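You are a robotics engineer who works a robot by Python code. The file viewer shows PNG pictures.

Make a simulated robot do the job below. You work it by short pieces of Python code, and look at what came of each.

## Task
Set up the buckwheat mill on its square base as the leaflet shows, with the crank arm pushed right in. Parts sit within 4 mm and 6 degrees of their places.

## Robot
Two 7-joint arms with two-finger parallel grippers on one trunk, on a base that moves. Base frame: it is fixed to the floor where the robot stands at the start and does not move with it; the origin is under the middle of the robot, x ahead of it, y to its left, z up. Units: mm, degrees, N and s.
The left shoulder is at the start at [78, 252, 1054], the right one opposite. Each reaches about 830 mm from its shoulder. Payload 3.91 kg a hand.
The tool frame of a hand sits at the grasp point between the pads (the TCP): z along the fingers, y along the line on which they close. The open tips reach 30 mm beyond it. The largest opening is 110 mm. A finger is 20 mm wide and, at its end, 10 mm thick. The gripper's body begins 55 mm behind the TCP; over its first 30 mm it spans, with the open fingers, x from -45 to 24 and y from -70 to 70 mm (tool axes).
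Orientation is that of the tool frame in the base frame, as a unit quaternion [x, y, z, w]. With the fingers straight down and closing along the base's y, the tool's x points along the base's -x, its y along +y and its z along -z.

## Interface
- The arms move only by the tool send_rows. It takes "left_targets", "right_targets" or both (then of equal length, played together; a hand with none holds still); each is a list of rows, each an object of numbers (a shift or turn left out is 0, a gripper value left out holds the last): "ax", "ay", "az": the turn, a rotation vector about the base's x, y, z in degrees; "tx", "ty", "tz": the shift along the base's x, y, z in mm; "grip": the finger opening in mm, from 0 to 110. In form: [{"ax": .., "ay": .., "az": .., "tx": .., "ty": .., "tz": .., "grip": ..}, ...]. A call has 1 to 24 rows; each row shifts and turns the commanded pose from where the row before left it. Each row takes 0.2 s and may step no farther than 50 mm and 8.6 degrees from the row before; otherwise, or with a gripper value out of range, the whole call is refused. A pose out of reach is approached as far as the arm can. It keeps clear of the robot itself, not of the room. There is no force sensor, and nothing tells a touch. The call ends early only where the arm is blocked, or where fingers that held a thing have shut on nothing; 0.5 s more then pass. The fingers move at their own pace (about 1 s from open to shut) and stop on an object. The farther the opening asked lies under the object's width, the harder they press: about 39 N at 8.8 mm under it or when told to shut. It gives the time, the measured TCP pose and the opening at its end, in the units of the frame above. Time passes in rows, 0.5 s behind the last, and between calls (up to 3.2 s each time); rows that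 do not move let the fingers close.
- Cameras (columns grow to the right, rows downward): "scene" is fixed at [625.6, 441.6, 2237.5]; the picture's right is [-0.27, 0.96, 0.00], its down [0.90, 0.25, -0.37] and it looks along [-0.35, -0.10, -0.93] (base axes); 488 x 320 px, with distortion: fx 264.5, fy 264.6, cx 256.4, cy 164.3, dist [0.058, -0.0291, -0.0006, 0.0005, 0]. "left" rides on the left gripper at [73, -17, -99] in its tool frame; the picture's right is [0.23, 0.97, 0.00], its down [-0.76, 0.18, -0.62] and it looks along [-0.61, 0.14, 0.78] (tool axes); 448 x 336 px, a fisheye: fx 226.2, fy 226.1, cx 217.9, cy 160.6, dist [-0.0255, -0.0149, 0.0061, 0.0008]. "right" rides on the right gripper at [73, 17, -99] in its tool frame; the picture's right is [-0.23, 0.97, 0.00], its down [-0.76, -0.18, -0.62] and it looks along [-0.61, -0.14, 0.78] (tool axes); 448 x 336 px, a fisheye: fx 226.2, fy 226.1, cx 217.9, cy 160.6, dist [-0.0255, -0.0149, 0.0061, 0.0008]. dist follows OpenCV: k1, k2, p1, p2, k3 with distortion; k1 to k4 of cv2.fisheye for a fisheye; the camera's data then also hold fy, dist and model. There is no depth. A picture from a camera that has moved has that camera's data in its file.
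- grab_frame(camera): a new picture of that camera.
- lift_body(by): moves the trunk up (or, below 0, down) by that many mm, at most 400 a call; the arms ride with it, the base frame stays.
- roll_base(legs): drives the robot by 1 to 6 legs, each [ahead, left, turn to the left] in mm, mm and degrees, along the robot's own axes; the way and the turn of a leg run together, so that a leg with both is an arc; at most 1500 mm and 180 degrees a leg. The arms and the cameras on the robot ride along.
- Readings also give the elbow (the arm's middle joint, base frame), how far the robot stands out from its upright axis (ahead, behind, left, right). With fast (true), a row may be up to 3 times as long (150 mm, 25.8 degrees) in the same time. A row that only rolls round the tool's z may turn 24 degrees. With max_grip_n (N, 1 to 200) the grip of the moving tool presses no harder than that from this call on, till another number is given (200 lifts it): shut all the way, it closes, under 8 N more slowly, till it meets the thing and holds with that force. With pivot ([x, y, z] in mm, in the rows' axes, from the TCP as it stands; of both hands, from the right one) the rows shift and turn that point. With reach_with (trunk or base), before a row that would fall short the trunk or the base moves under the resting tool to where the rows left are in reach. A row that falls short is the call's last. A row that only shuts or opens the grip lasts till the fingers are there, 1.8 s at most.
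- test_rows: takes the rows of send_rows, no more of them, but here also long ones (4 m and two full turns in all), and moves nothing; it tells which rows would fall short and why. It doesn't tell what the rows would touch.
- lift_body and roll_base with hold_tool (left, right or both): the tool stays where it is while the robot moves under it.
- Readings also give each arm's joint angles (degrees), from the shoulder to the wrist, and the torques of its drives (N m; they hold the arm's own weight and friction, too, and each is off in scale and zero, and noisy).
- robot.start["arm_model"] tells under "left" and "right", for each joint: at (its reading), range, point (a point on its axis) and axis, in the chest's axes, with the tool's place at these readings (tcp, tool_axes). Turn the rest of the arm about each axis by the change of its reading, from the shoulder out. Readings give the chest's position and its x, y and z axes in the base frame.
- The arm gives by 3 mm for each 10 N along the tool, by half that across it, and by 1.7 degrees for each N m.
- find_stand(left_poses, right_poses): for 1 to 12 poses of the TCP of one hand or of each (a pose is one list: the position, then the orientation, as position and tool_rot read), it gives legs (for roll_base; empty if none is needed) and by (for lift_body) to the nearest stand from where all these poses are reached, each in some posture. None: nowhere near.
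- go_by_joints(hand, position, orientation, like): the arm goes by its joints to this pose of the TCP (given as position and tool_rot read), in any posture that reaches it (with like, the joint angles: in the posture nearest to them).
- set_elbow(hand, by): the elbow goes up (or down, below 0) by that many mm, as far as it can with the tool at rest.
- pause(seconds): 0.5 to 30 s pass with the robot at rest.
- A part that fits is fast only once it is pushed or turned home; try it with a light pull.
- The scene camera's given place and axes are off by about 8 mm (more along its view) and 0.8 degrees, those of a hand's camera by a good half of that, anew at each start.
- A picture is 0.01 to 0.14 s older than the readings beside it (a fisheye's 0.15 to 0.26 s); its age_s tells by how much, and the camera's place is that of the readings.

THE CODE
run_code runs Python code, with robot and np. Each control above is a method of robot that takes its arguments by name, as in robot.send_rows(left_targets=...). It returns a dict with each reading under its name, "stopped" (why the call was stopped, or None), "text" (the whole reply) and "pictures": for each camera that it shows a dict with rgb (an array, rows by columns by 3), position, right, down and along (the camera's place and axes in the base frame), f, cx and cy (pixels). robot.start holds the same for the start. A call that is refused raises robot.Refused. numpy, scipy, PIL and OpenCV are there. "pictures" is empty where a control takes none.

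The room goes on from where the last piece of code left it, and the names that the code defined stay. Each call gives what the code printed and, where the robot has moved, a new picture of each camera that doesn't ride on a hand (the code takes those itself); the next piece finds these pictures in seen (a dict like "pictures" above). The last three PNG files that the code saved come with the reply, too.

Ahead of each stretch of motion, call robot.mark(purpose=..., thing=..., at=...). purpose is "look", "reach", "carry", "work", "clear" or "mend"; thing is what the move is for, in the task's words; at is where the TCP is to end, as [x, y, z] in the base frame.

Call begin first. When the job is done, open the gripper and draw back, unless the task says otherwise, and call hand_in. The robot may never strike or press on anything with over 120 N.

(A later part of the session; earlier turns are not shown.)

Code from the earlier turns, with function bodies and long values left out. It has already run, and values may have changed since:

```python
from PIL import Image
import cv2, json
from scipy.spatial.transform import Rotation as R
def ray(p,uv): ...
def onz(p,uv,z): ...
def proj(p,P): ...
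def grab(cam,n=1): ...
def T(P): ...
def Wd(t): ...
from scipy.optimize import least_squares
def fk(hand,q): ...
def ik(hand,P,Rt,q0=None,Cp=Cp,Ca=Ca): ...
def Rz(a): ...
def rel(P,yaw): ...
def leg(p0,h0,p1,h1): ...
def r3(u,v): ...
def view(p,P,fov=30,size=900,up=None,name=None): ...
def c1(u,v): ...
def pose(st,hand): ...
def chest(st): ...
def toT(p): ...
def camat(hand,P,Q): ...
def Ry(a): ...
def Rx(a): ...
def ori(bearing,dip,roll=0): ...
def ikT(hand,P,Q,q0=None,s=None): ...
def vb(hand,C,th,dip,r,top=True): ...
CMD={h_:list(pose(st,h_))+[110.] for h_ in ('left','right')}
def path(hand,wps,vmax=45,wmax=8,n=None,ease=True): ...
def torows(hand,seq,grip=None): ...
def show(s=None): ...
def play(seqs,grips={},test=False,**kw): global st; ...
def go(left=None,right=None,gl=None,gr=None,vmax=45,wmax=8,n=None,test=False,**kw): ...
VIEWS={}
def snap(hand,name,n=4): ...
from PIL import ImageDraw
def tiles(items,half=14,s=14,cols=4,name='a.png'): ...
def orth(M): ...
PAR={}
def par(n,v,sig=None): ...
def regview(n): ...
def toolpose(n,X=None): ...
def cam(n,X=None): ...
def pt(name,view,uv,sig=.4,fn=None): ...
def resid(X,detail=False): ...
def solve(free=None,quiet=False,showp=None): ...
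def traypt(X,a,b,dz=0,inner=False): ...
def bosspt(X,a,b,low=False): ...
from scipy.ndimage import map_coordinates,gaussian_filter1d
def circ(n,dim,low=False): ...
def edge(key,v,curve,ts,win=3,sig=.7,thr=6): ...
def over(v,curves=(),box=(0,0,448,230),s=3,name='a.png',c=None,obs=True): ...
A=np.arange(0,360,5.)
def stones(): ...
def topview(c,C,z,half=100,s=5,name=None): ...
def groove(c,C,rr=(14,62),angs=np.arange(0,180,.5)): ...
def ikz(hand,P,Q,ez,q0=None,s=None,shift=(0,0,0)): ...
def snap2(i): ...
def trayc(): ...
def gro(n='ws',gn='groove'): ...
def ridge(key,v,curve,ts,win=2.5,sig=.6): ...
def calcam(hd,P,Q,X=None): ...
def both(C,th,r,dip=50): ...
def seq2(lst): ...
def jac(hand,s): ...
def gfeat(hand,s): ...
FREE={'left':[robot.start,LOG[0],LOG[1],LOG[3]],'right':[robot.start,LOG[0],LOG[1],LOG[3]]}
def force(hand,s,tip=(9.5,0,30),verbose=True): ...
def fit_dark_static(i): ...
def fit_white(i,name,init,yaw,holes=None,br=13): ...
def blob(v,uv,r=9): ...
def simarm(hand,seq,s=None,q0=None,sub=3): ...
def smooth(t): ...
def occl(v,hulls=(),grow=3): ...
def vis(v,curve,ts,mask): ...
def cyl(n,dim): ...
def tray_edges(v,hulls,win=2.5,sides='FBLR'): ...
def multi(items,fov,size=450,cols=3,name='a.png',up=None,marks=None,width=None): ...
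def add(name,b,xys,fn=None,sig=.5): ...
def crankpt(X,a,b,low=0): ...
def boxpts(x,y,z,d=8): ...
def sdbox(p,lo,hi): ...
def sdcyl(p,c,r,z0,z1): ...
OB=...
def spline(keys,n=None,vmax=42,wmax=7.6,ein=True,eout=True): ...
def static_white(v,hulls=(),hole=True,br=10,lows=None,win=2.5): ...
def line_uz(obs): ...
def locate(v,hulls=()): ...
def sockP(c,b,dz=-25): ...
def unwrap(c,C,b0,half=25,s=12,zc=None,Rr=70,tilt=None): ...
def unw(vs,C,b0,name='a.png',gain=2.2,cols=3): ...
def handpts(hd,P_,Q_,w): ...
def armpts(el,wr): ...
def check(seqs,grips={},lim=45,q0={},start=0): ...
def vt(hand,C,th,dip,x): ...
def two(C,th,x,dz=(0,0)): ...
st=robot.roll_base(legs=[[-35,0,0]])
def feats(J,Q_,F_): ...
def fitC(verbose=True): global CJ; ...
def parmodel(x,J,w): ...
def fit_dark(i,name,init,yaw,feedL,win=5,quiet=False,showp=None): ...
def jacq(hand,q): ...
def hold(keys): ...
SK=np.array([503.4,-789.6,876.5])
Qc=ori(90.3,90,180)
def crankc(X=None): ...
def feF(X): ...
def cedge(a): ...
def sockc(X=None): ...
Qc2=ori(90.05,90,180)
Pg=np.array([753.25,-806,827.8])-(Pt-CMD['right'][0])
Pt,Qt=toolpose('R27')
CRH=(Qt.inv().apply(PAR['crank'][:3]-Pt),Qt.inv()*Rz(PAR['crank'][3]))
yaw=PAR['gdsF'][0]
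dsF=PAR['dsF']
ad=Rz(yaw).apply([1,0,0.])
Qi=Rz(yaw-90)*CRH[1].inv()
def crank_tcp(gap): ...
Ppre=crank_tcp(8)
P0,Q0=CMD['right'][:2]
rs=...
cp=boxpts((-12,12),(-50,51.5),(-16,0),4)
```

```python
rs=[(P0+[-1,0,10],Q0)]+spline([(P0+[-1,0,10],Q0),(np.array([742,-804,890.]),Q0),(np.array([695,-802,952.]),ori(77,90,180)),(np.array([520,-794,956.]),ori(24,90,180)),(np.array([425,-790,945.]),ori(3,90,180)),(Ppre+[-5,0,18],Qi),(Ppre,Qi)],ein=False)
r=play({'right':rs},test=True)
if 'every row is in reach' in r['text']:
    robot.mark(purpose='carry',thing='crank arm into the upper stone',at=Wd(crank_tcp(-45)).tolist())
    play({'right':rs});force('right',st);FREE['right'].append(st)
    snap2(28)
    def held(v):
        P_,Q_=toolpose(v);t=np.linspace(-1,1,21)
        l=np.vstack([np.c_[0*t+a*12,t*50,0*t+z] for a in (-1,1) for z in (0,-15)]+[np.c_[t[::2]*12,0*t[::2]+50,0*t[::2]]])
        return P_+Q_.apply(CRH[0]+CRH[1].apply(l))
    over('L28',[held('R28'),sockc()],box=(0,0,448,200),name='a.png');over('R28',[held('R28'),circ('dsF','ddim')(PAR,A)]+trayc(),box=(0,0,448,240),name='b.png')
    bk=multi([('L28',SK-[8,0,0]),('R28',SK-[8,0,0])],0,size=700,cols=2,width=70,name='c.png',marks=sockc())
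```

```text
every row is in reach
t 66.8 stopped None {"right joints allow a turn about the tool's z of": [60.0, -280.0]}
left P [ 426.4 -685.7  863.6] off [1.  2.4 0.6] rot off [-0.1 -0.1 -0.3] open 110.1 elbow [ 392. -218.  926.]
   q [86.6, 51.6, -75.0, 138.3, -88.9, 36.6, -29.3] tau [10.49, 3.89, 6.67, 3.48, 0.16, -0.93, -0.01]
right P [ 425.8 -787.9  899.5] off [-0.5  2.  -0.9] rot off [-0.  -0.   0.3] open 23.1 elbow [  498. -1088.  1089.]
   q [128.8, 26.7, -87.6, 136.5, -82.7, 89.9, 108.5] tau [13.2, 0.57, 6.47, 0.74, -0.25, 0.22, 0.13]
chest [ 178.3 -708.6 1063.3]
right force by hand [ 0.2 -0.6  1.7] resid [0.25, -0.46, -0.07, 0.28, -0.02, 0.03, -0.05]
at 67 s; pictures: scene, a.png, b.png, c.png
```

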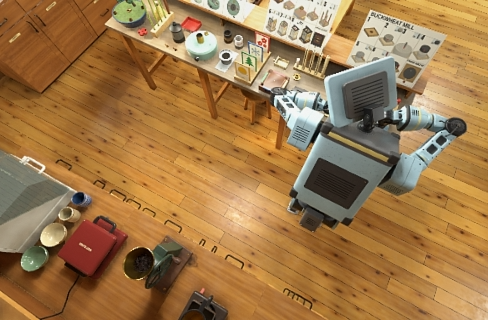

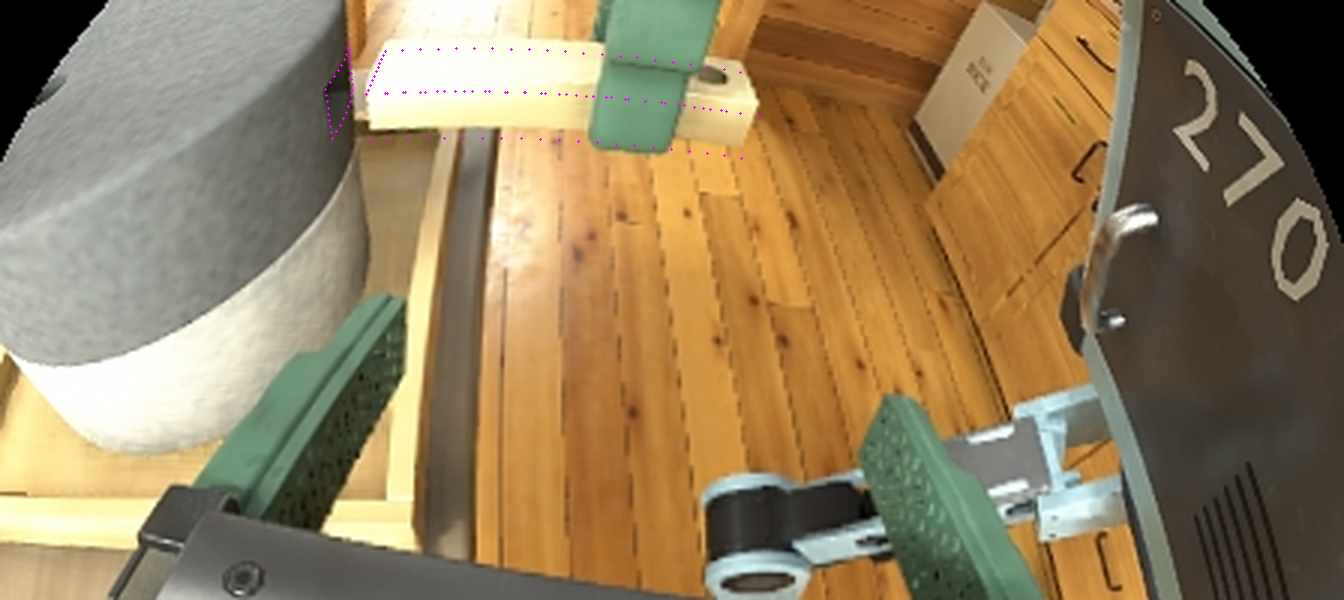

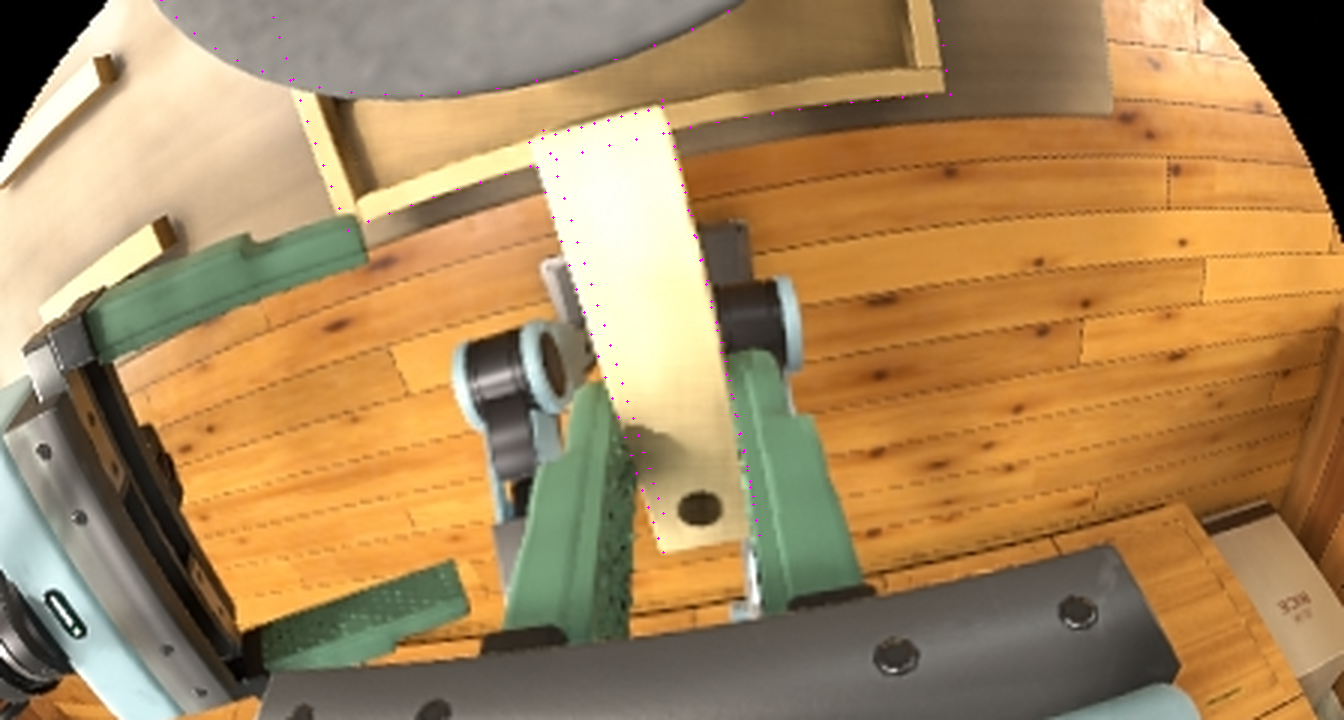

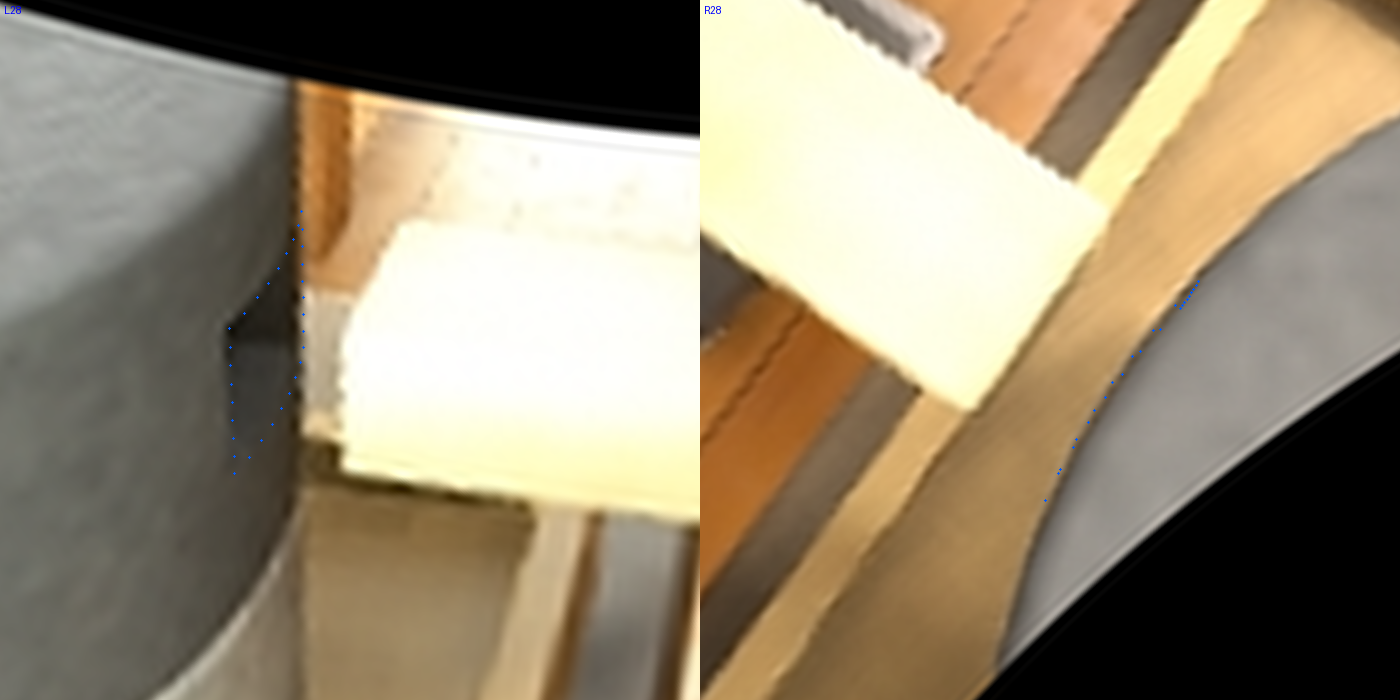

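```python
VIEWS['L28']['rgb']=grab('left',16)['rgb']
def sil(n,dim,v,sg):
    def f(X,t):
        c=X[n];d=c[:2]-cam(v,X)['position'][:2];D_=np.linalg.norm(d);a=np.arctan2(-d[1],-d[0])+sg*np.arccos(70/D_)
        return np.c_[0*t+c[0]+70*np.cos(a),0*t+c[1]+70*np.sin(a),c[2]-t]
    return f
for it_ in range(2):
    w=3 if it_==0 else 2
    edge('dlow','L28',circ('dsF','ddim',True),np.arange(70,185,10),w);edge('wlow','L28',circ('wsF','wdim',True),np.arange(75,115,8),w)
    edge('dsil','L28',sil('dsF','ddim','L28',1),np.arange(6,48,8),w)
    edge('trayF','L28',lambda X,t:traypt(X,-1,t),np.linspace(-.4,.9,8),w)
    edge('dtop','R28',circ('dsF','ddim'),np.arange(135,205,7),w)
    tray_edges('R28',[cyl('dsF','ddim'),held('R28'),handpts('left',*toolpose('L28'),110)])
    solve(['v_L28','v_R28'],it_==0)
c=cam('L28');q=view(c,SK-[8,0,0],16,1000)
im=np.clip((q['rgb'].astype(float)-25)*3.0,0,255).astype(np.uint8);Image.fromarray(im).save('a.png')
print(proj(q,sockc()[[0,8,9,17]]))
im=Image.fromarray(np.clip((view(c,SK-[55,0,0],42,1100)['rgb'].astype(float)-100)*1.6,0,255).astype(np.uint8));q2=view(c,SK-[55,0,0],42,1100);d=ImageDraw.Draw(im)
for x,y in proj(q2,held('R28')): d.ellipse([x-1,y-1,x+1,y+1],fill=(0,90,255))
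im.crop((0,350,1100,750)).save('b.png')
Pt,Qt=toolpose('R28');print(Pt-Ppre,(Qt*Qi.inv()).as_rotvec(degrees=True))
```

```text
v_L28 [-0.52, 0.22, -0.4, 0.02, 0.0, -0.02] +- [0.2, 0.4, 0.5, 0.1, 0.1, 0.1]
v_R28 [0.24, -1.39, 0.33, -0.04, 0.26, -0.05] +- [0.1, 0.3, 0.4, 0.1, 0.1, 0.1]
big: {('prior', 'm_right'): 1.4, ('prior', 'fing'): 1.8, ('prior', 'v_L25'): 1.7, ('prior', 'v_R28'): 1.6, ('rackFR', 'R1'): 1.4}
[[416.2 496.5]
 [288.3 727.3]
 [412.7 247.1]
 [278.6 459.8]]
[-0.2  0.1 -1. ] [-0.   0.2  0.2]
at 67 s; pictures: a.png, b.png
```

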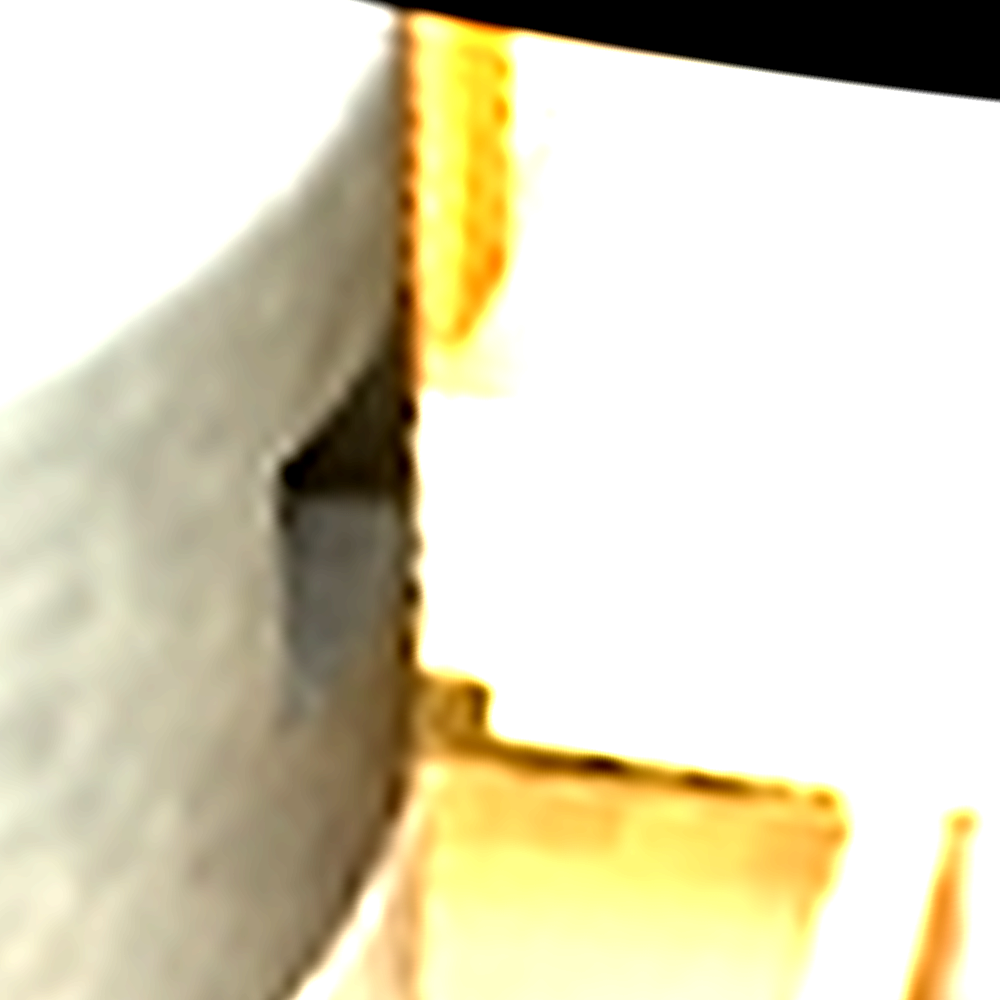

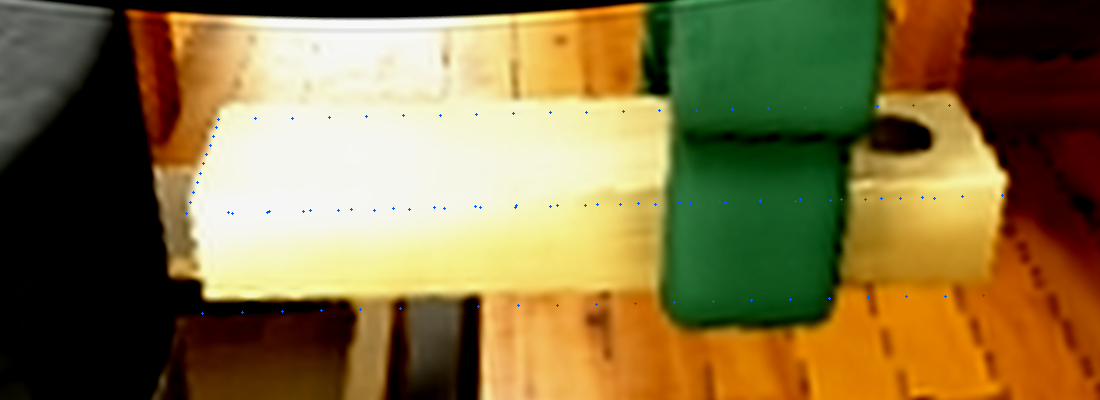

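```python
def crank_fit(i,name,near=(-.05,.9),showimg=True):
    Lv,Rv='L%d'%i,'R%d'%i;P_,Q_=toolpose(Rv);c0=P_+Q_.apply(CRH[0])+[0,0,2];R0_=Q_*CRH[1]
    par(name,np.r_[c0,0,0,0],[2,3,4,.3,1,1])
    def loc(X,l): return X[name][:3]+(R.from_rotvec(X[name][3:],degrees=True)*R0_).apply(l)
    def ed(a,z): return lambda X,t:loc(X,np.c_[0*t+a*12.05,t*50,0*t-z*X['cth'][0]])
    for w in (2.5,1.5):
        ts=np.r_[np.linspace(*near,9),-.8,-.9]
        edge('cfar',Lv,ed(1,0),ts,w,.4);edge('cbot',Lv,ed(-1,1),ts,w,.4)
        for a in (-1,1): edge('cedge%d'%a,Rv,ed(a,0),np.linspace(0.05,near[1]-.1,7),w,.4)
        pt('hole',Rv,np.array([700,508])/3-.33,.3,lambda X:loc(X,np.array([[0,-37.8,0]])))
        pt('hole',Lv,blob(Lv,proj(cam(Lv),loc(PAR,np.array([0,-37.8,0]))),5.5),.8,lambda X:loc(X,np.array([[0,-37.8,0]])))
        solve([name,'cth'],w>2)
    return loc
par('cth',[15],[1])
loc=crank_fit(28,'cr28')
tip=loc(PAR,np.array([0,51.5,-PAR['cth'][0]/2]));end=loc(PAR,np.array([0,-50,-PAR['cth'][0]/2]))
S0=dsF+[0,0,-22.7]-ad*70
print('tip rel socket',Rz(-yaw).apply(tip-S0).round(2).tolist(),'end',Rz(-yaw).apply(end-S0).round(2).tolist())
```

```text
cr28 [443.9, -789.84, 884.98, 0.01, -0.03, -0.29] +- [0.3, 0.1, 0.1, 0.3, 0.2, 0.2]
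cth [15.12] +- [0.2]
big: {('prior', 'm_right'): 1.4, ('prior', 'fing'): 1.8, ('prior', 'v_L25'): 1.7, ('prior', 'v_R28'): 1.6, ('rackFR', 'R1'): 1.4, ('hole', 'L28'): 1.5}
tip rel socket [-7.24, -0.07, 0.7] end [-108.74, 0.09, 1.06]
at 67 s; pictures: none, as the robot has not moved
```

```python
Pi0=CMD['right'][0]+[0,0,-.8]
play({'right':[(Pi0+ad*x,Qi) for x in (2,6,10,15)]})
force('right',st)
def state(i):
    snap2(i);v='R%d'%i;lv='L%d'%i
    PAR['v_'+lv]=PAR['v_L28'].copy()
    for w in (3,2):
        edge('dlow',lv,circ('dsF','ddim',True),np.arange(70,165,10),w);edge('wlow',lv,circ('wsF','wdim',True),np.arange(75,115,8),w)
        edge('trayF',lv,lambda X,t:traypt(X,-1,t),np.linspace(-.4,.9,8),w);solve(['v_'+lv],True)
    P_,Q_=toolpose(v);hc=P_+Q_.apply(CRH[0]+CRH[1].apply([0,-37.8,0]))
    hu=blob(lv,proj(cam(lv),np.r_[hc[:2],884.2]),5.5);hp=onz(cam(lv),hu,884.2)
    d=ray(cam(lv),hu);hp=cam(lv)['position']+d*(-789.8-cam(lv)['position'][1])/d[1]
    print('hole by left cam',hp,'from centre',dsF[0]-hp[0],'by right hand',dsF[0]-hc[0],'hole px in right',blob(v,np.array([700,508])/3,9),'left view corr',PAR['v_'+lv][:3])
    over(lv,[sockc(),circ('dsF','ddim',True)(PAR,A)]+trayc(),box=(0,0,448,200),name='a.png',obs=False);over(v,[circ('dsF','ddim')(PAR,A)]+trayc(),box=(0,0,448,240),name='b.png')
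state(29)
```

```text
t 68.0 stopped None {"right joints allow a turn about the tool's z of": [70.0, -270.0]}
left P [ 426.3 -685.7  863.7] off [0.9 2.5 0.7] rot off [-0.1 -0.1 -0.3] open 110.1 elbow [ 392. -218.  926.]
   q [86.6, 51.6, -75.0, 138.3, -88.9, 36.6, -29.4] tau [10.16, 4.01, 5.96, 3.47, 0.18, -0.84, -0.04]
right P [ 441.8 -789.7  898.9] off [ 0.6  0.1 -0.7] rot off [ 0.  -0.3 -0.2] open 23.1 elbow [  497. -1094.  1083.]
   q [128.4, 27.4, -87.8, 134.0, -83.3, 90.3, 105.7] tau [12.51, 0.89, 5.69, 0.56, -0.4, 0.31, 0.25]
chest [ 178.1 -708.7 1063.3]
right force by hand [ 1.  -0.8 -2.4] resid [-0.03, -0.17, 0.02, 0.08, -0.01, 0.01, 0.08]
hole by left cam [ 420.6 -789.8  883.1] from centre 152.0000989251967 by right hand 151.50453794731447 hole px in right [233.1 169. ] left view corr [-0.5  0.2 -0.3]
at 68 s; pictures: scene, a.png, b.png
```

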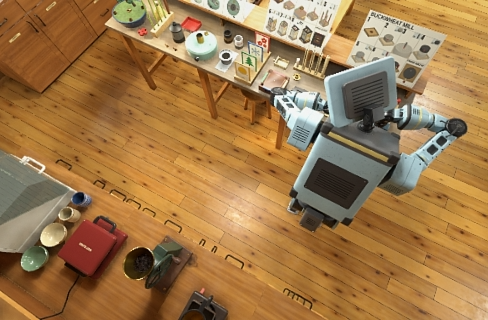

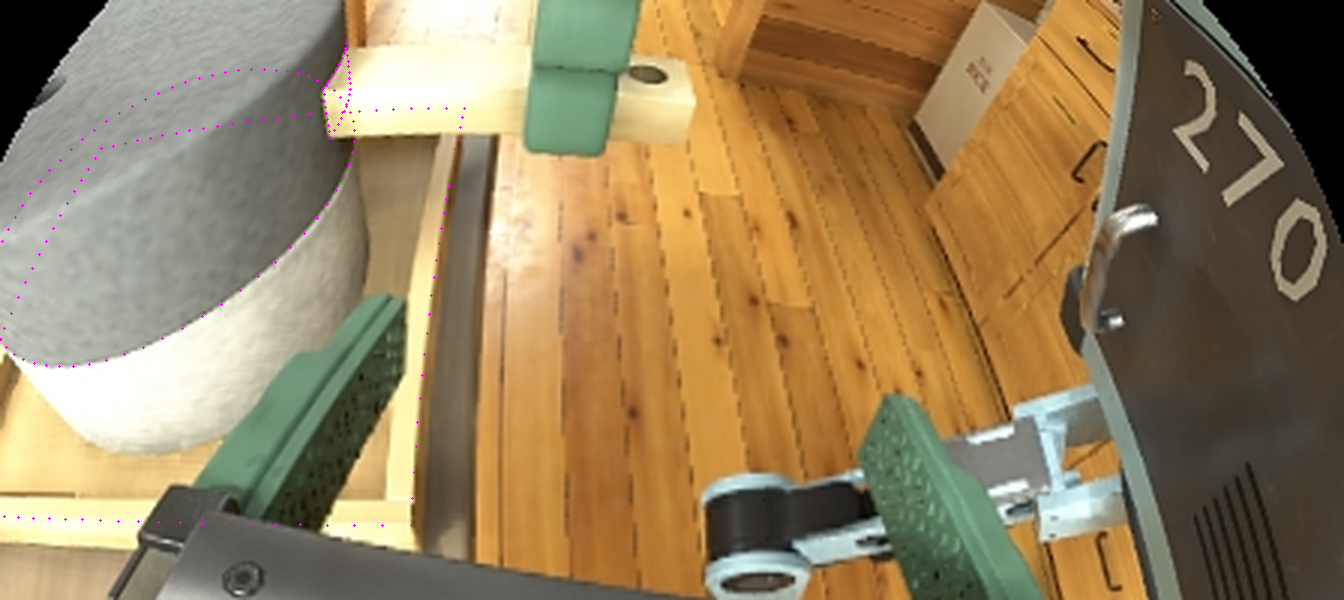

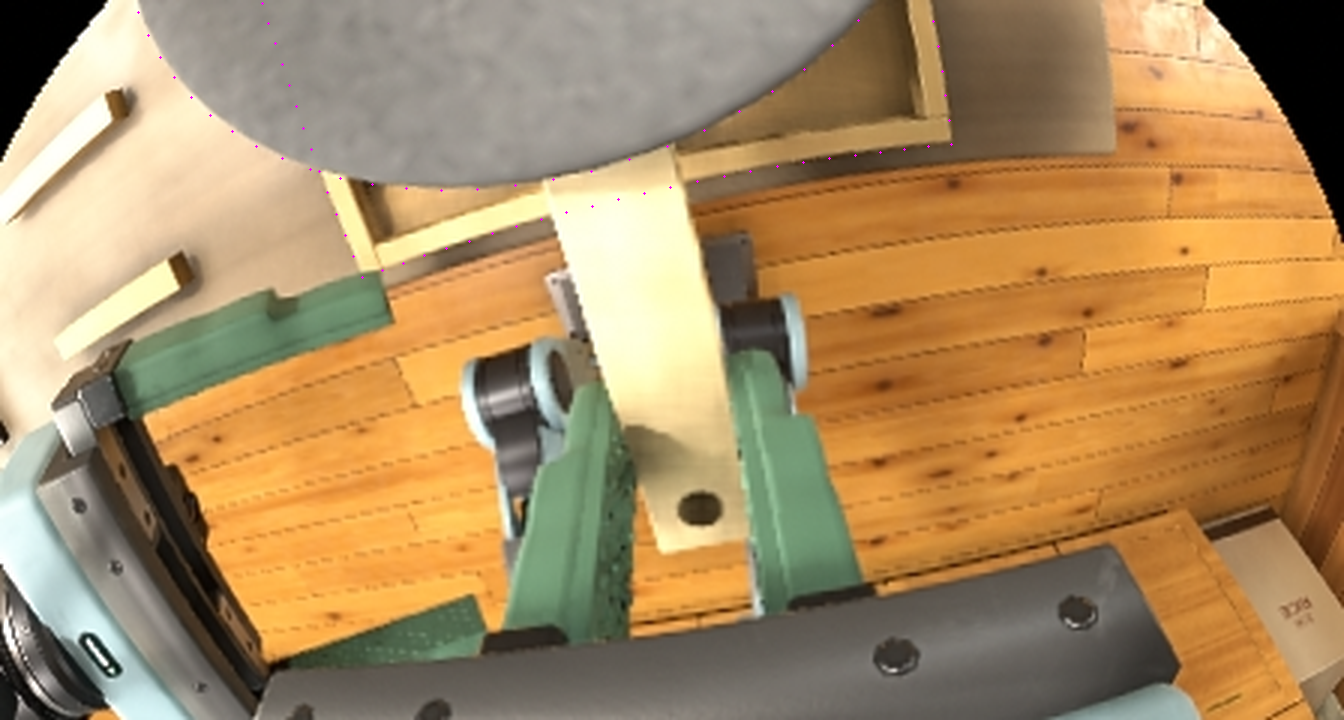

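```python
robot.mark(purpose='work',thing='push the crank arm right in',at=Wd(crank_tcp(-45)).tolist())
Pi0=Pi0+[0,0,.3]
play({'right':[(Pi0+ad*x,Qi) for x in (20,28,36,43,48,51,54)]})
force('right',st);state(30)
```

```text
t 69.7 stopped None {"right joints allow a turn about the tool's z of": [70.0, -270.0]}
left P [ 425.6 -685.9  863.9] off [0.2 2.3 0.9] rot off [-0.1 -0.2 -0.4] open 110.1 elbow [ 392. -218.  926.]
   q [86.6, 51.6, -75.0, 138.3, -88.9, 36.6, -29.4] tau [10.39, 4.12, 6.37, 3.19, 0.08, -0.98, 0.02]
right P [ 477.6 -789.4  898.8] off [-2.7  0.2 -1.1] rot off [-0.   0.2 -0.1] open 23.1 elbow [  496. -1094.  1080.]
   q [127.6, 28.1, -87.9, 127.4, -83.7, 91.2, 98.4] tau [14.65, 0.84, 7.04, -1.31, -1.65, 0.21, 0.15]
chest [ 176.2 -708.8 1066.2]
right force by hand [ 6.4  0.6 -1.2] resid [0.1, -0.78, -0.04, -0.16, -0.0, 0.06, -0.01]
hole by left cam [ 456.4 -789.8  883.6] from centre 116.2537123412472 by right hand 116.34141771052305 hole px in right [233.  169.1] left view corr [ 0.7  0.8 -0.2]
at 70 s; pictures: scene, a.png, b.png
```

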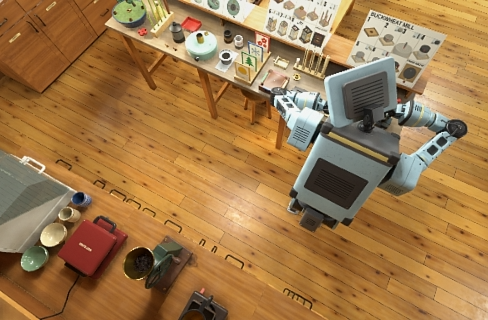

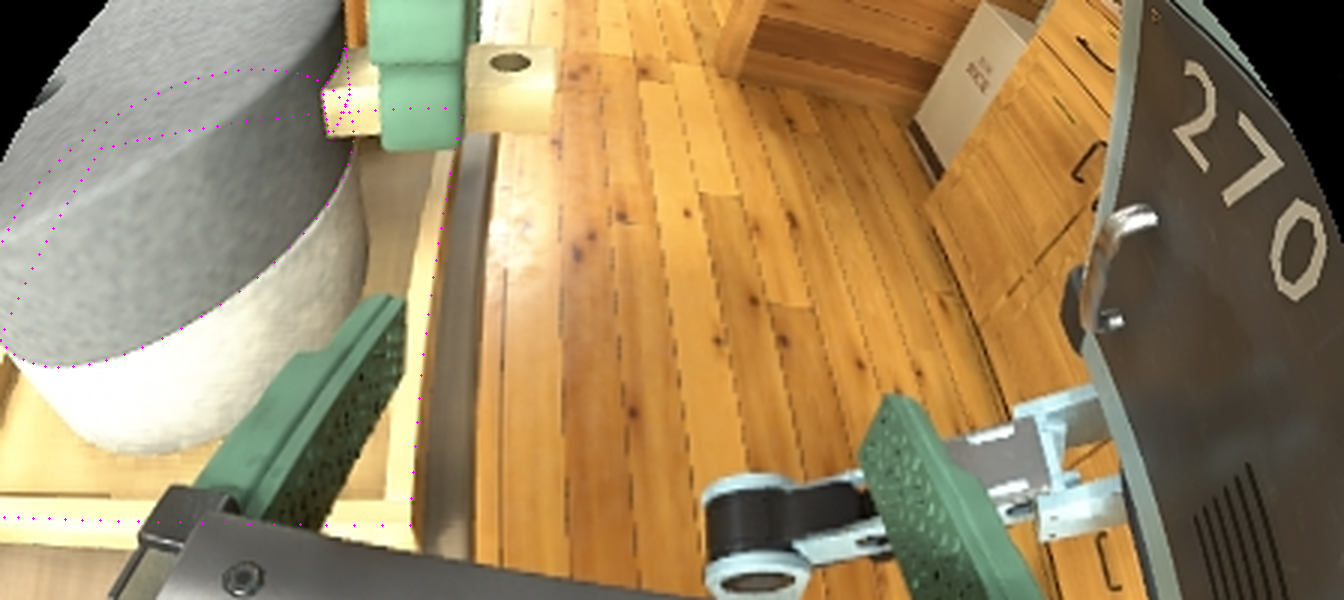

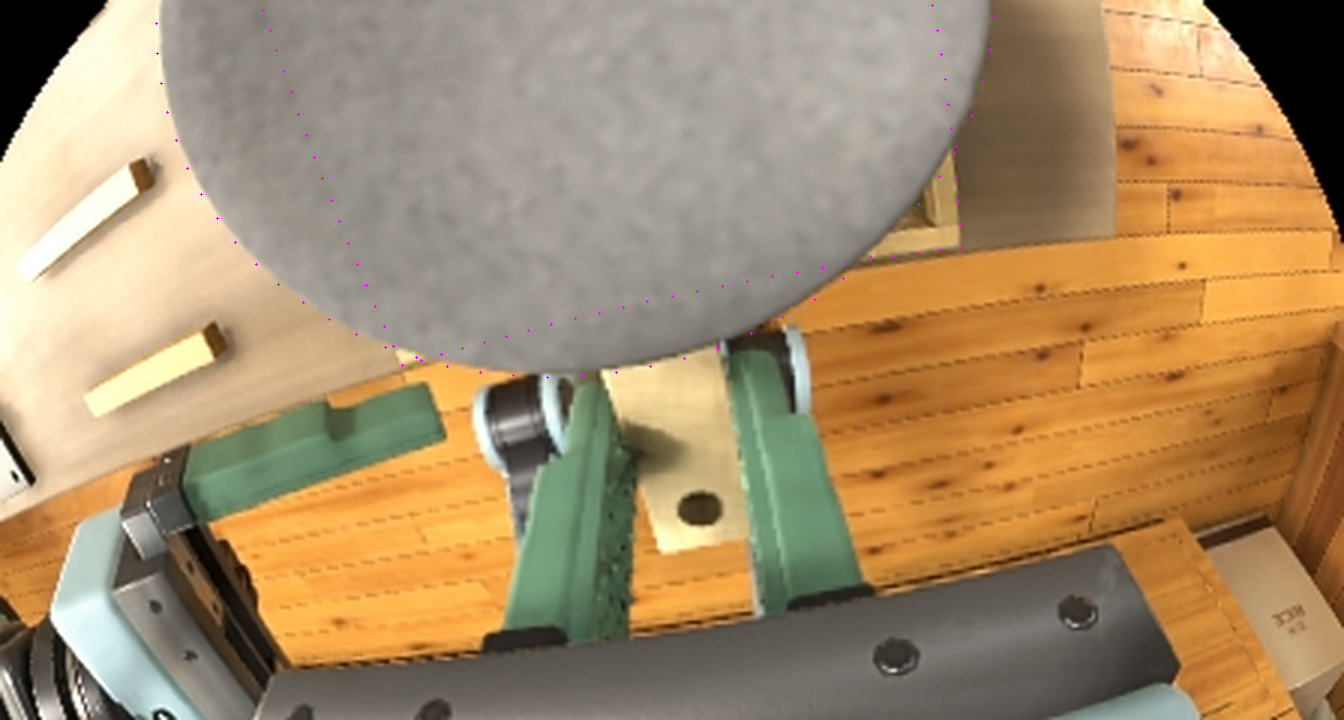

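```python
def rimfit(v):
    """stone's centre in the right tool frame from its rim alone; gives hole distance"""
    par('rim'+v,dsF,[5,5,1.5])
    for w in (8,3,1.5):
        edge('dtop',v,circ('rim'+v,'ddim'),np.r_[np.arange(105,165,5),np.arange(176,190,4),np.arange(215,260,5)],w);solve(['rim'+v],True)
    P_,Q_=toolpose(v);c=cam(v);hp=onz(c,blob(v,np.array([700,508])/3,9),(P_+Q_.apply(CRH[0]))[2])
    print(v,'hole to stone centre',(PAR['rim'+v]-hp).round(2).tolist())
rimfit('R30')
play({'right':[(Pi0+ad*x,Qi) for x in (56,58)]})
force('right',st);state(31);rimfit('R31')
```

```text
R30 hole to stone centre [116.71, 0.22, 15.49]
t 70.4 stopped None {"right joints allow a turn about the tool's z of": [70.0, -270.0]}
left P [ 425.4 -686.5  865. ] off [0.1 1.7 2. ] rot off [-0.  -0.2 -0.2] open 110.1 elbow [ 392. -218.  926.]
   q [86.6, 51.6, -75.0, 138.3, -88.9, 36.6, -29.4] tau [10.37, 3.81, 6.05, 3.42, 0.12, -0.92, -0.1]
right P [ 479.7 -788.6  898.9] off [-4.5  1.  -1. ] rot off [-0.1  0.5 -0.2] open 23.1 elbow [  493. -1095.  1078.]
   q [127.6, 28.1, -87.8, 126.7, -83.5, 91.3, 97.8] tau [15.29, 1.8, 7.56, -2.8, -2.43, 0.3, 0.16]
chest [ 175.9 -708.7 1066.2]
right force by hand [10.1  0.6 -0.8] resid [-0.14, -0.48, 0.04, -0.52, 0.03, 0.04, -0.0]
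hole by left cam [ 458.6 -789.8  882.8] from centre 113.96835251200173 by right hand 113.92823116444941 hole px in right [233.  169.1] left view corr [ 0.3  0.2 -1.9]
R31 hole to stone centre [116.61, 0.04, 15.45]
at 70 s; pictures: scene, a.png, b.png
```

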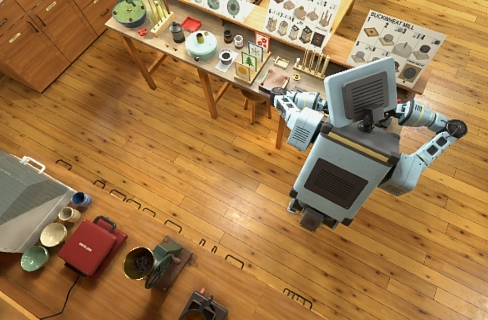

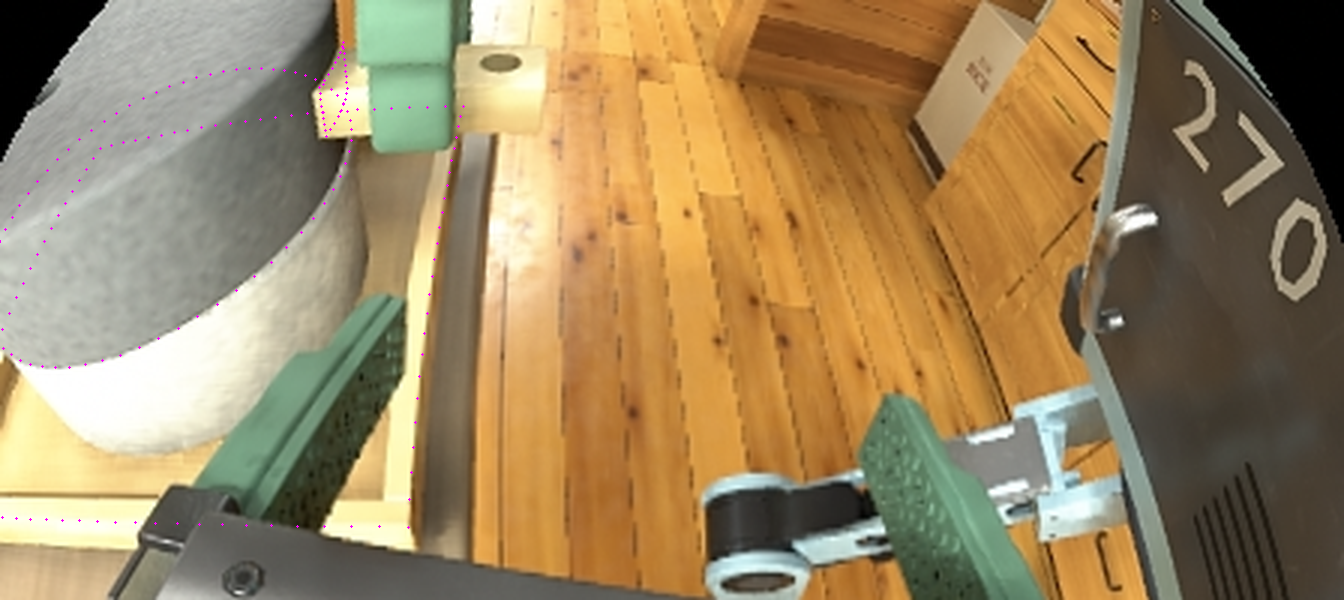

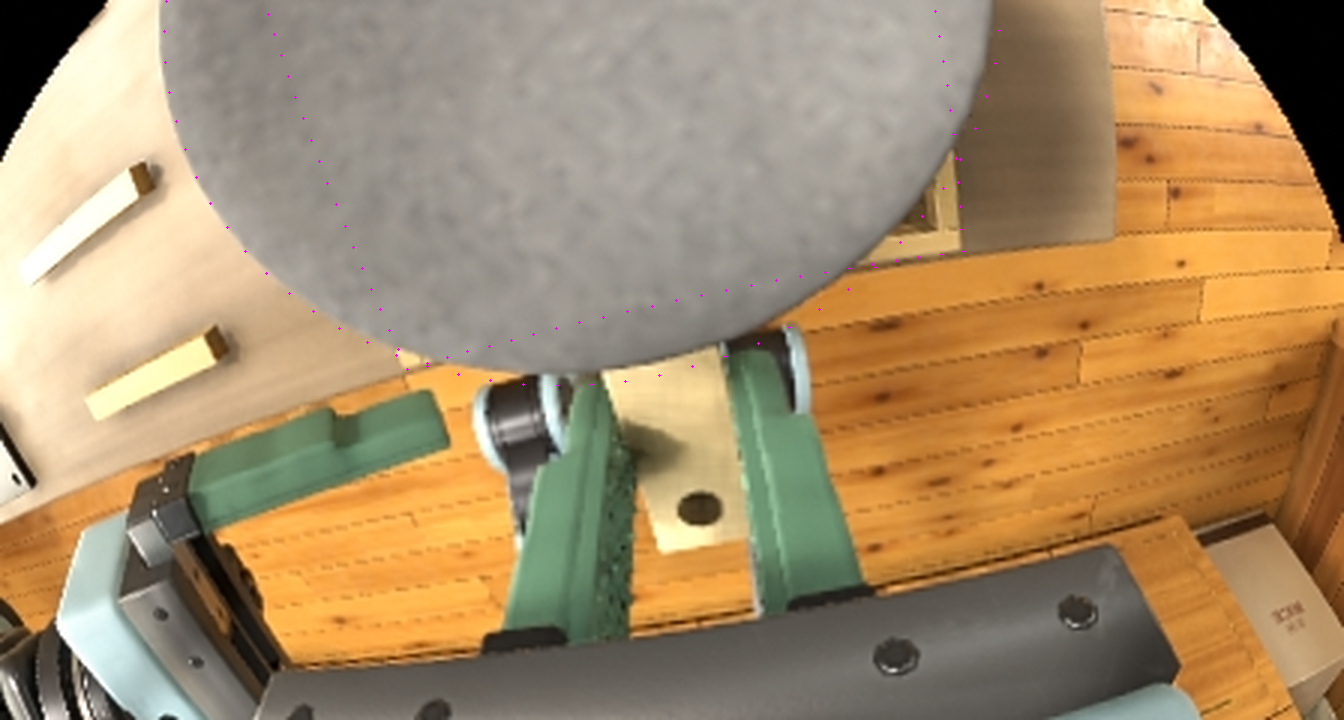

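```python
c=cam('R2');q=view(c,PAR['ldot']+[15,-2,35],26,900);im=q['rgb'].astype(float)
def tq(u,v): return proj(q,c['position']+100*ray(c,r3(u,v)))
corn=np.float32([tq(822,634),tq(953,560),tq(1029,685),tq(889,767)])
mod=np.float32([[-95,95],[95,95],[95,-95],[-95,-95]])
def Hm(x,P_): return cv2.perspectiveTransform(np.array(P_,float).reshape(-1,1,2),np.r_[x,1].reshape(3,3)).reshape(-1,2)
x=cv2.getPerspectiveTransform(mod,corn).ravel()[:8];Rr=70
def pts(Rr):
    t=np.linspace(-80,80,17);a=np.radians(np.r_[np.arange(-70,70,6),np.arange(110,251,6)]);tb=t[np.abs(t)>25];tt=t[(t<-10)|(t>70)]
    P_=np.vstack([np.c_[0*t-95,t],np.c_[0*t+95,t],np.c_[tb,0*tb-95],np.c_[tt,0*tt+95],np.c_[np.cos(a),np.sin(a)]*Rr])
    N_=np.vstack([np.tile([-1,0],(len(t),1)),np.tile([1,0],(len(t),1)),np.tile([0,-1],(len(tb),1)),np.tile([0,1],(len(tt),1)),np.c_[np.cos(a),np.sin(a)]]);return P_,N_
def samp(P_):
    uv=Hm(x,P_.reshape(-1,2));return np.stack([map_coordinates(im[...,k],[uv[:,1],uv[:,0]],order=1) for k in range(3)],-1).reshape(P_.shape[:-1]+(3,))
for it_ in range(4):
    P_,N_=pts(Rr);s=np.arange(-8,8.01,.2);pr=samp(P_[:,None]+s[None,:,None]*N_[:,None])
    g=np.linalg.norm(gaussian_filter1d(pr,6,axis=1,order=1),axis=2);E=Hm(x,P_+s[g.argmax(1)][:,None]*N_)
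    def f(y):
        Hi=np.linalg.inv(np.r_[y[:8],1].reshape(3,3));m=cv2.perspectiveTransform(E.reshape(-1,1,2),Hi).reshape(-1,2);return ((m-pts(y[8])[0])*N_).sum(1)
    r_=least_squares(f,np.r_[x,Rr],x_scale='jac',loss='soft_l1');x,Rr=r_.x[:8],r_.x[8]
print('R',Rr,'rms',r_.fun.std())
g=np.mgrid[0:1000,0:880];G=np.stack([(g[1]-439.5)/4,110-(g[0]+.5)/4],-1);rect=samp(G)
red=np.clip(rect[...,0]-rect[...,1]-35,0,None)*(G[...,1]<-98)*(np.abs(G[...,0])<16);print('red dot',(red[...,None]*G).sum((0,1))/red.sum())
ys=np.arange(-140,-60,1.);pr=samp(np.stack(np.meshgrid(np.arange(-5,6.),ys),-1)).mean(1)
print([(int(y),p.round().astype(int).tolist()) for y,p in zip(ys,pr) if y<-95])
Image.fromarray(rect.clip(0,255).astype(np.uint8)).save('a.png')
c=cam('R28');P_,Q_=toolpose('R28');z=(P_+Q_.apply(CRH[0]))[2]
print('tip',onz(c,np.array([597,118])/3-.33,z-1),'hole',onz(c,[233.1,169],z),'end',onz(c,np.array([702,546])/3-.33,z))
```

```text
R 70.53536114476034 rms 0.5336899465793132
red dot [  -0.1 -115.2]
[(-140, [224, 206, 176]), (-139, [220, 202, 172]), (-138, [221, 202, 173]), (-137, [227, 208, 179]), (-136, [235, 216, 187]), (-135, [243, 225, 195]), (-134, [249, 231, 202]), (-133, [252, 234, 205]), (-132, [253, 233, 205]), (-131, [250, 227, 200]), (-130, [241, 213, 188]), (-129, [222, 189, 166]), (-128, [195, 157, 135]), (-127, [164, 120, 100]), (-126, [138, 87, 69]), (-125, [121, 64, 47]), (-124, [117, 52, 37]), (-123, [123, 50, 37]), (-122, [133, 54, 42]), (-121, [143, 58, 47]), (-120, [150, 60, 50]), (-119, [154, 60, 51]), (-118, [156, 59, 50]), (-117, [157, 58, 49]), (-116, [157, 58, 49]), (-115, [157, 58, 49]), (-114, [157, 59, 49]), (-113, [156, 60, 50]), (-112, [153, 60, 49]), (-111, [148, 59, 47]), (-110, [141, 57, 43]), (-109, [134, 55, 39]), (-108, [129, 56, 36]), (-107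, [127, 60, 37]), (-106, [131, 71, 44]), (-105, [142, 87, 56]), (-104, [157, 107, 72]), (-103, [175, 129, 89]), (-102, [191, 149, 105]), (-101, [203, 164, 117]), (-100, [211, 173, 123]), (-99, [213, 177, 124]), (-98, [213, 178, 123]), (-97, [211, 177, 121]), (-96, [210, 177, 119])]
tip [ 493.6 -789.8  882. ] hole [ 404.5 -789.8  883. ] end [ 392.4 -787.9  883. ]
at 70 s; pictures: a.png
```

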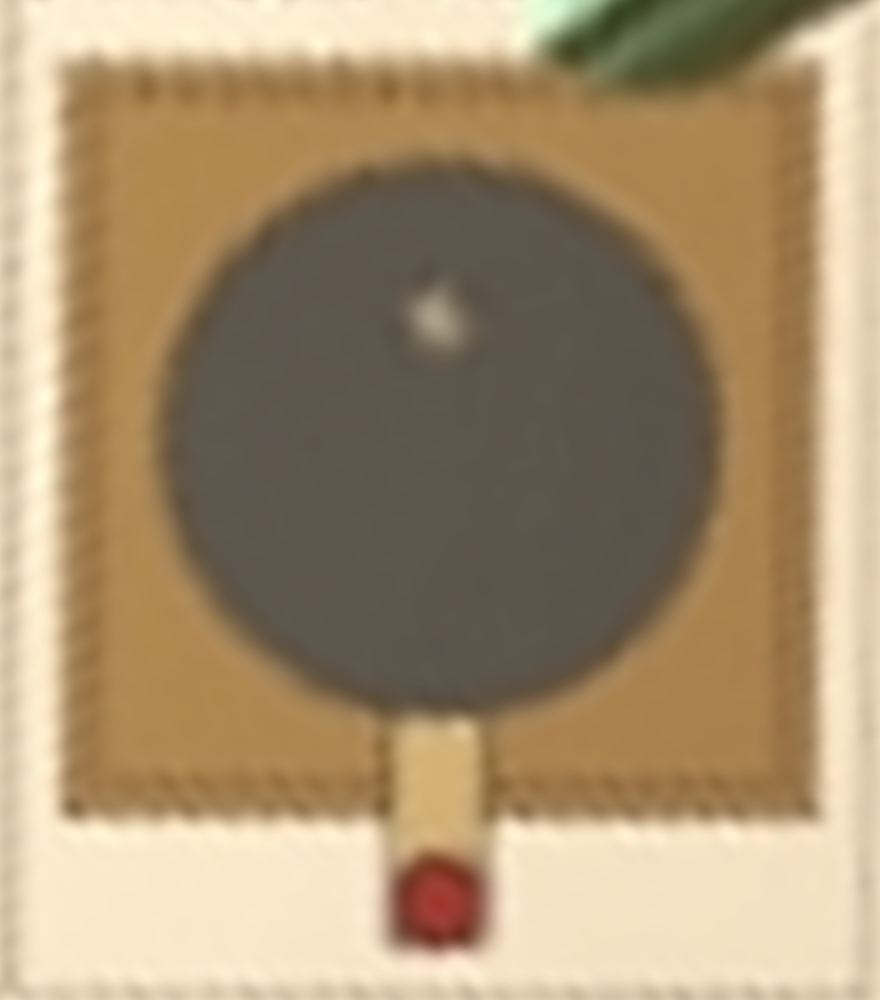

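```python
play({'right':[(Pi0+ad*x,Qi) for x in (60,62)]})
force('right',st);state(32);rimfit('R32');print(PAR['rimR30'],PAR['rimR31'],PAR['rimR32'])
```

```text
t 71.2 stopped None {"right joints allow a turn about the tool's z of": [90.0, -270.0]}
left P [ 424.  -685.8  864. ] off [-1.4  2.3  1. ] rot off [-0.  -0.2 -0.2] open 110.1 elbow [ 392. -218.  926.]
   q [86.6, 51.6, -75.0, 138.3, -88.9, 36.6, -29.4] tau [10.02, 3.74, 5.67, 3.44, 0.21, -0.88, -0.11]
right P [ 480.4 -788.8  899.9] off [-7.9  0.8 -0. ] rot off [-0.1  0.9  0.1] open 23.1 elbow [  494. -1097.  1084.]
   q [127.4, 28.1, -87.9, 126.2, -83.2, 91.3, 97.1] tau [16.67, 3.31, 8.1, -5.58, -4.2, 0.57, 0.06]
chest [ 176.7 -707.5 1064.3]
right force by hand [18.4  0.3 -1.2] resid [-0.24, -0.44, 0.07, -0.87, 0.05, 0.05, -0.1]
hole by left cam [ 459.3 -789.8  882. ] from centre 113.29268351047745 by right hand 113.74530230398477 hole px in right [233.  169.2] left view corr [-0.2 -0.5 -1.6]
R32 hole to stone centre [116.78, 0.31, 15.89]
[ 572.3 -788.9  897.5] [ 574.5 -788.1  898.4] [ 574.5 -788.2  898.1]
at 71 s; pictures: scene, a.png, b.png
```

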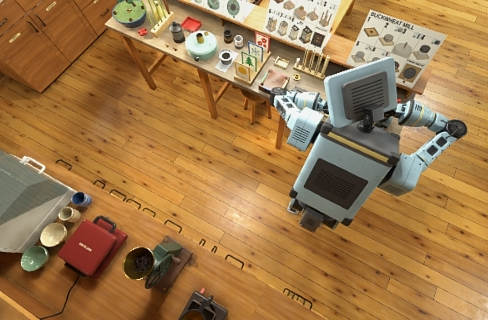

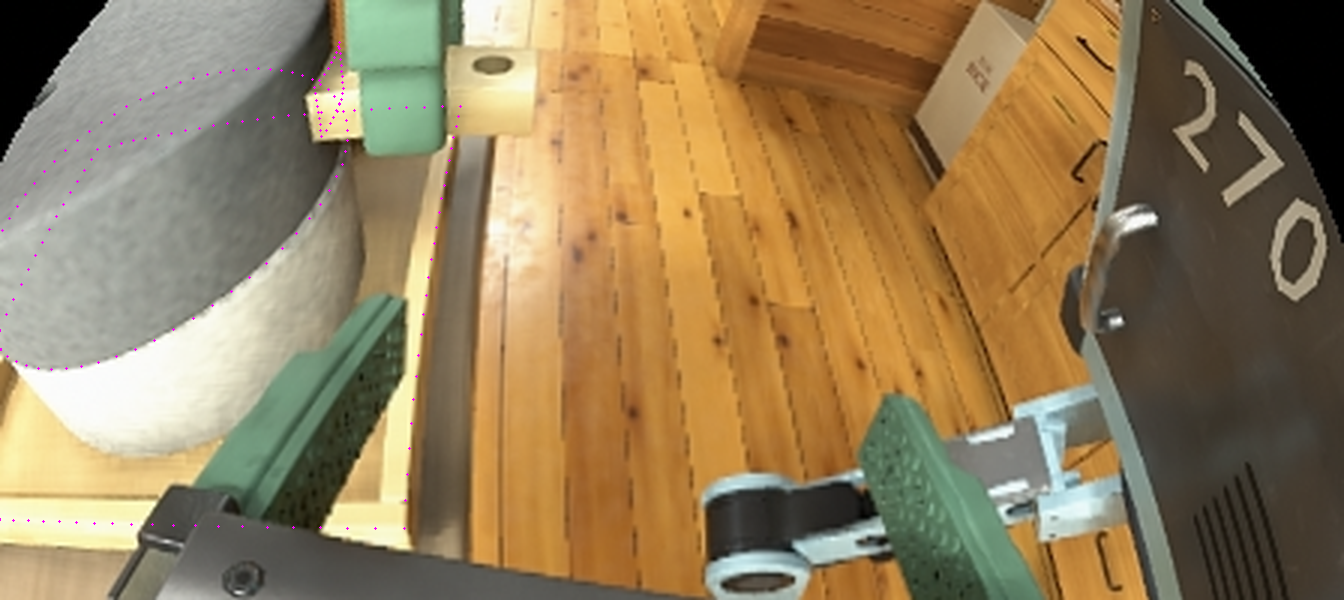

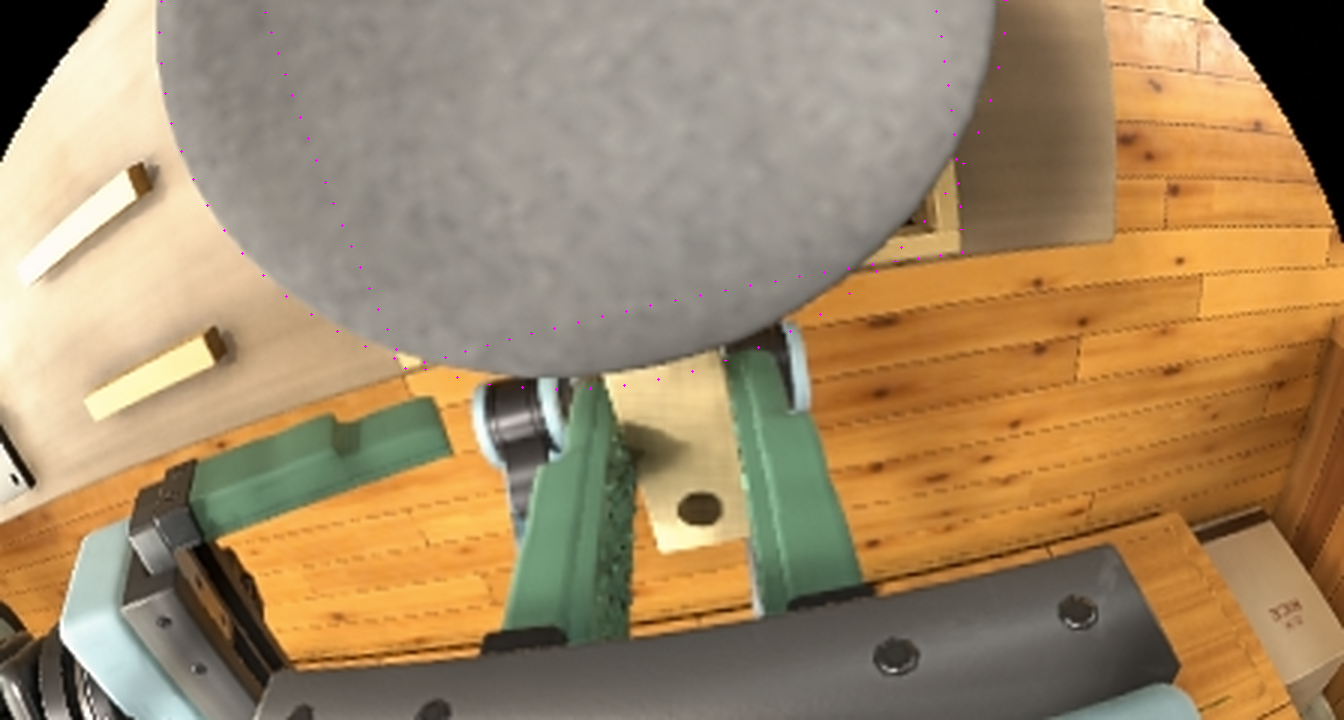

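```python
robot.mark(purpose='work',thing='try the crank arm with a light pull',at=Wd(Pi0+ad*51).tolist())
play({'right':[(Pi0+ad*x,Qi) for x in (56,52,49)]})
force('right',st);state(33);rimfit('R33');print(PAR['rimR33'])
```

```text
t 72.3 stopped None {"right joints allow a turn about the tool's z of": [70.0, -270.0]}
left P [ 425.3 -686.1  863.8] off [-0.   2.1  0.8] rot off [-0.  -0.1 -0.2] open 110.1 elbow [ 392. -218.  926.]
   q [86.6, 51.6, -75.0, 138.3, -88.9, 36.6, -29.4] tau [10.15, 3.4, 5.91, 4.34, 0.12, -0.9, -0.07]
right P [ 476.2 -789.9  898.5] off [ 1.  -0.3 -1.4] rot off [-0.   0.2 -0.2] open 23.1 elbow [  497. -1099.  1082.]
   q [127.5, 28.1, -87.7, 128.0, -84.1, 91.2, 99.2] tau [13.87, 0.17, 6.75, 0.86, -0.4, 0.12, 0.21]
chest [ 178.1 -707.8 1064.1]
right force by hand [ 0.5  0.1 -0.2] resid [0.16, -0.61, -0.05, 0.27, -0.03, 0.04, 0.04]
hole by left cam [ 456.5 -789.8  881.4] from centre 116.13723593970536 by right hand 117.96428310195734 hole px in right [233.  169.2] left view corr [ 0.5  0.1 -1.5]
R33 hole to stone centre [118.7, 0.27, 16.07]
[ 572.6 -789.4  898.1]
at 72 s; pictures: scene, a.png, b.png
```

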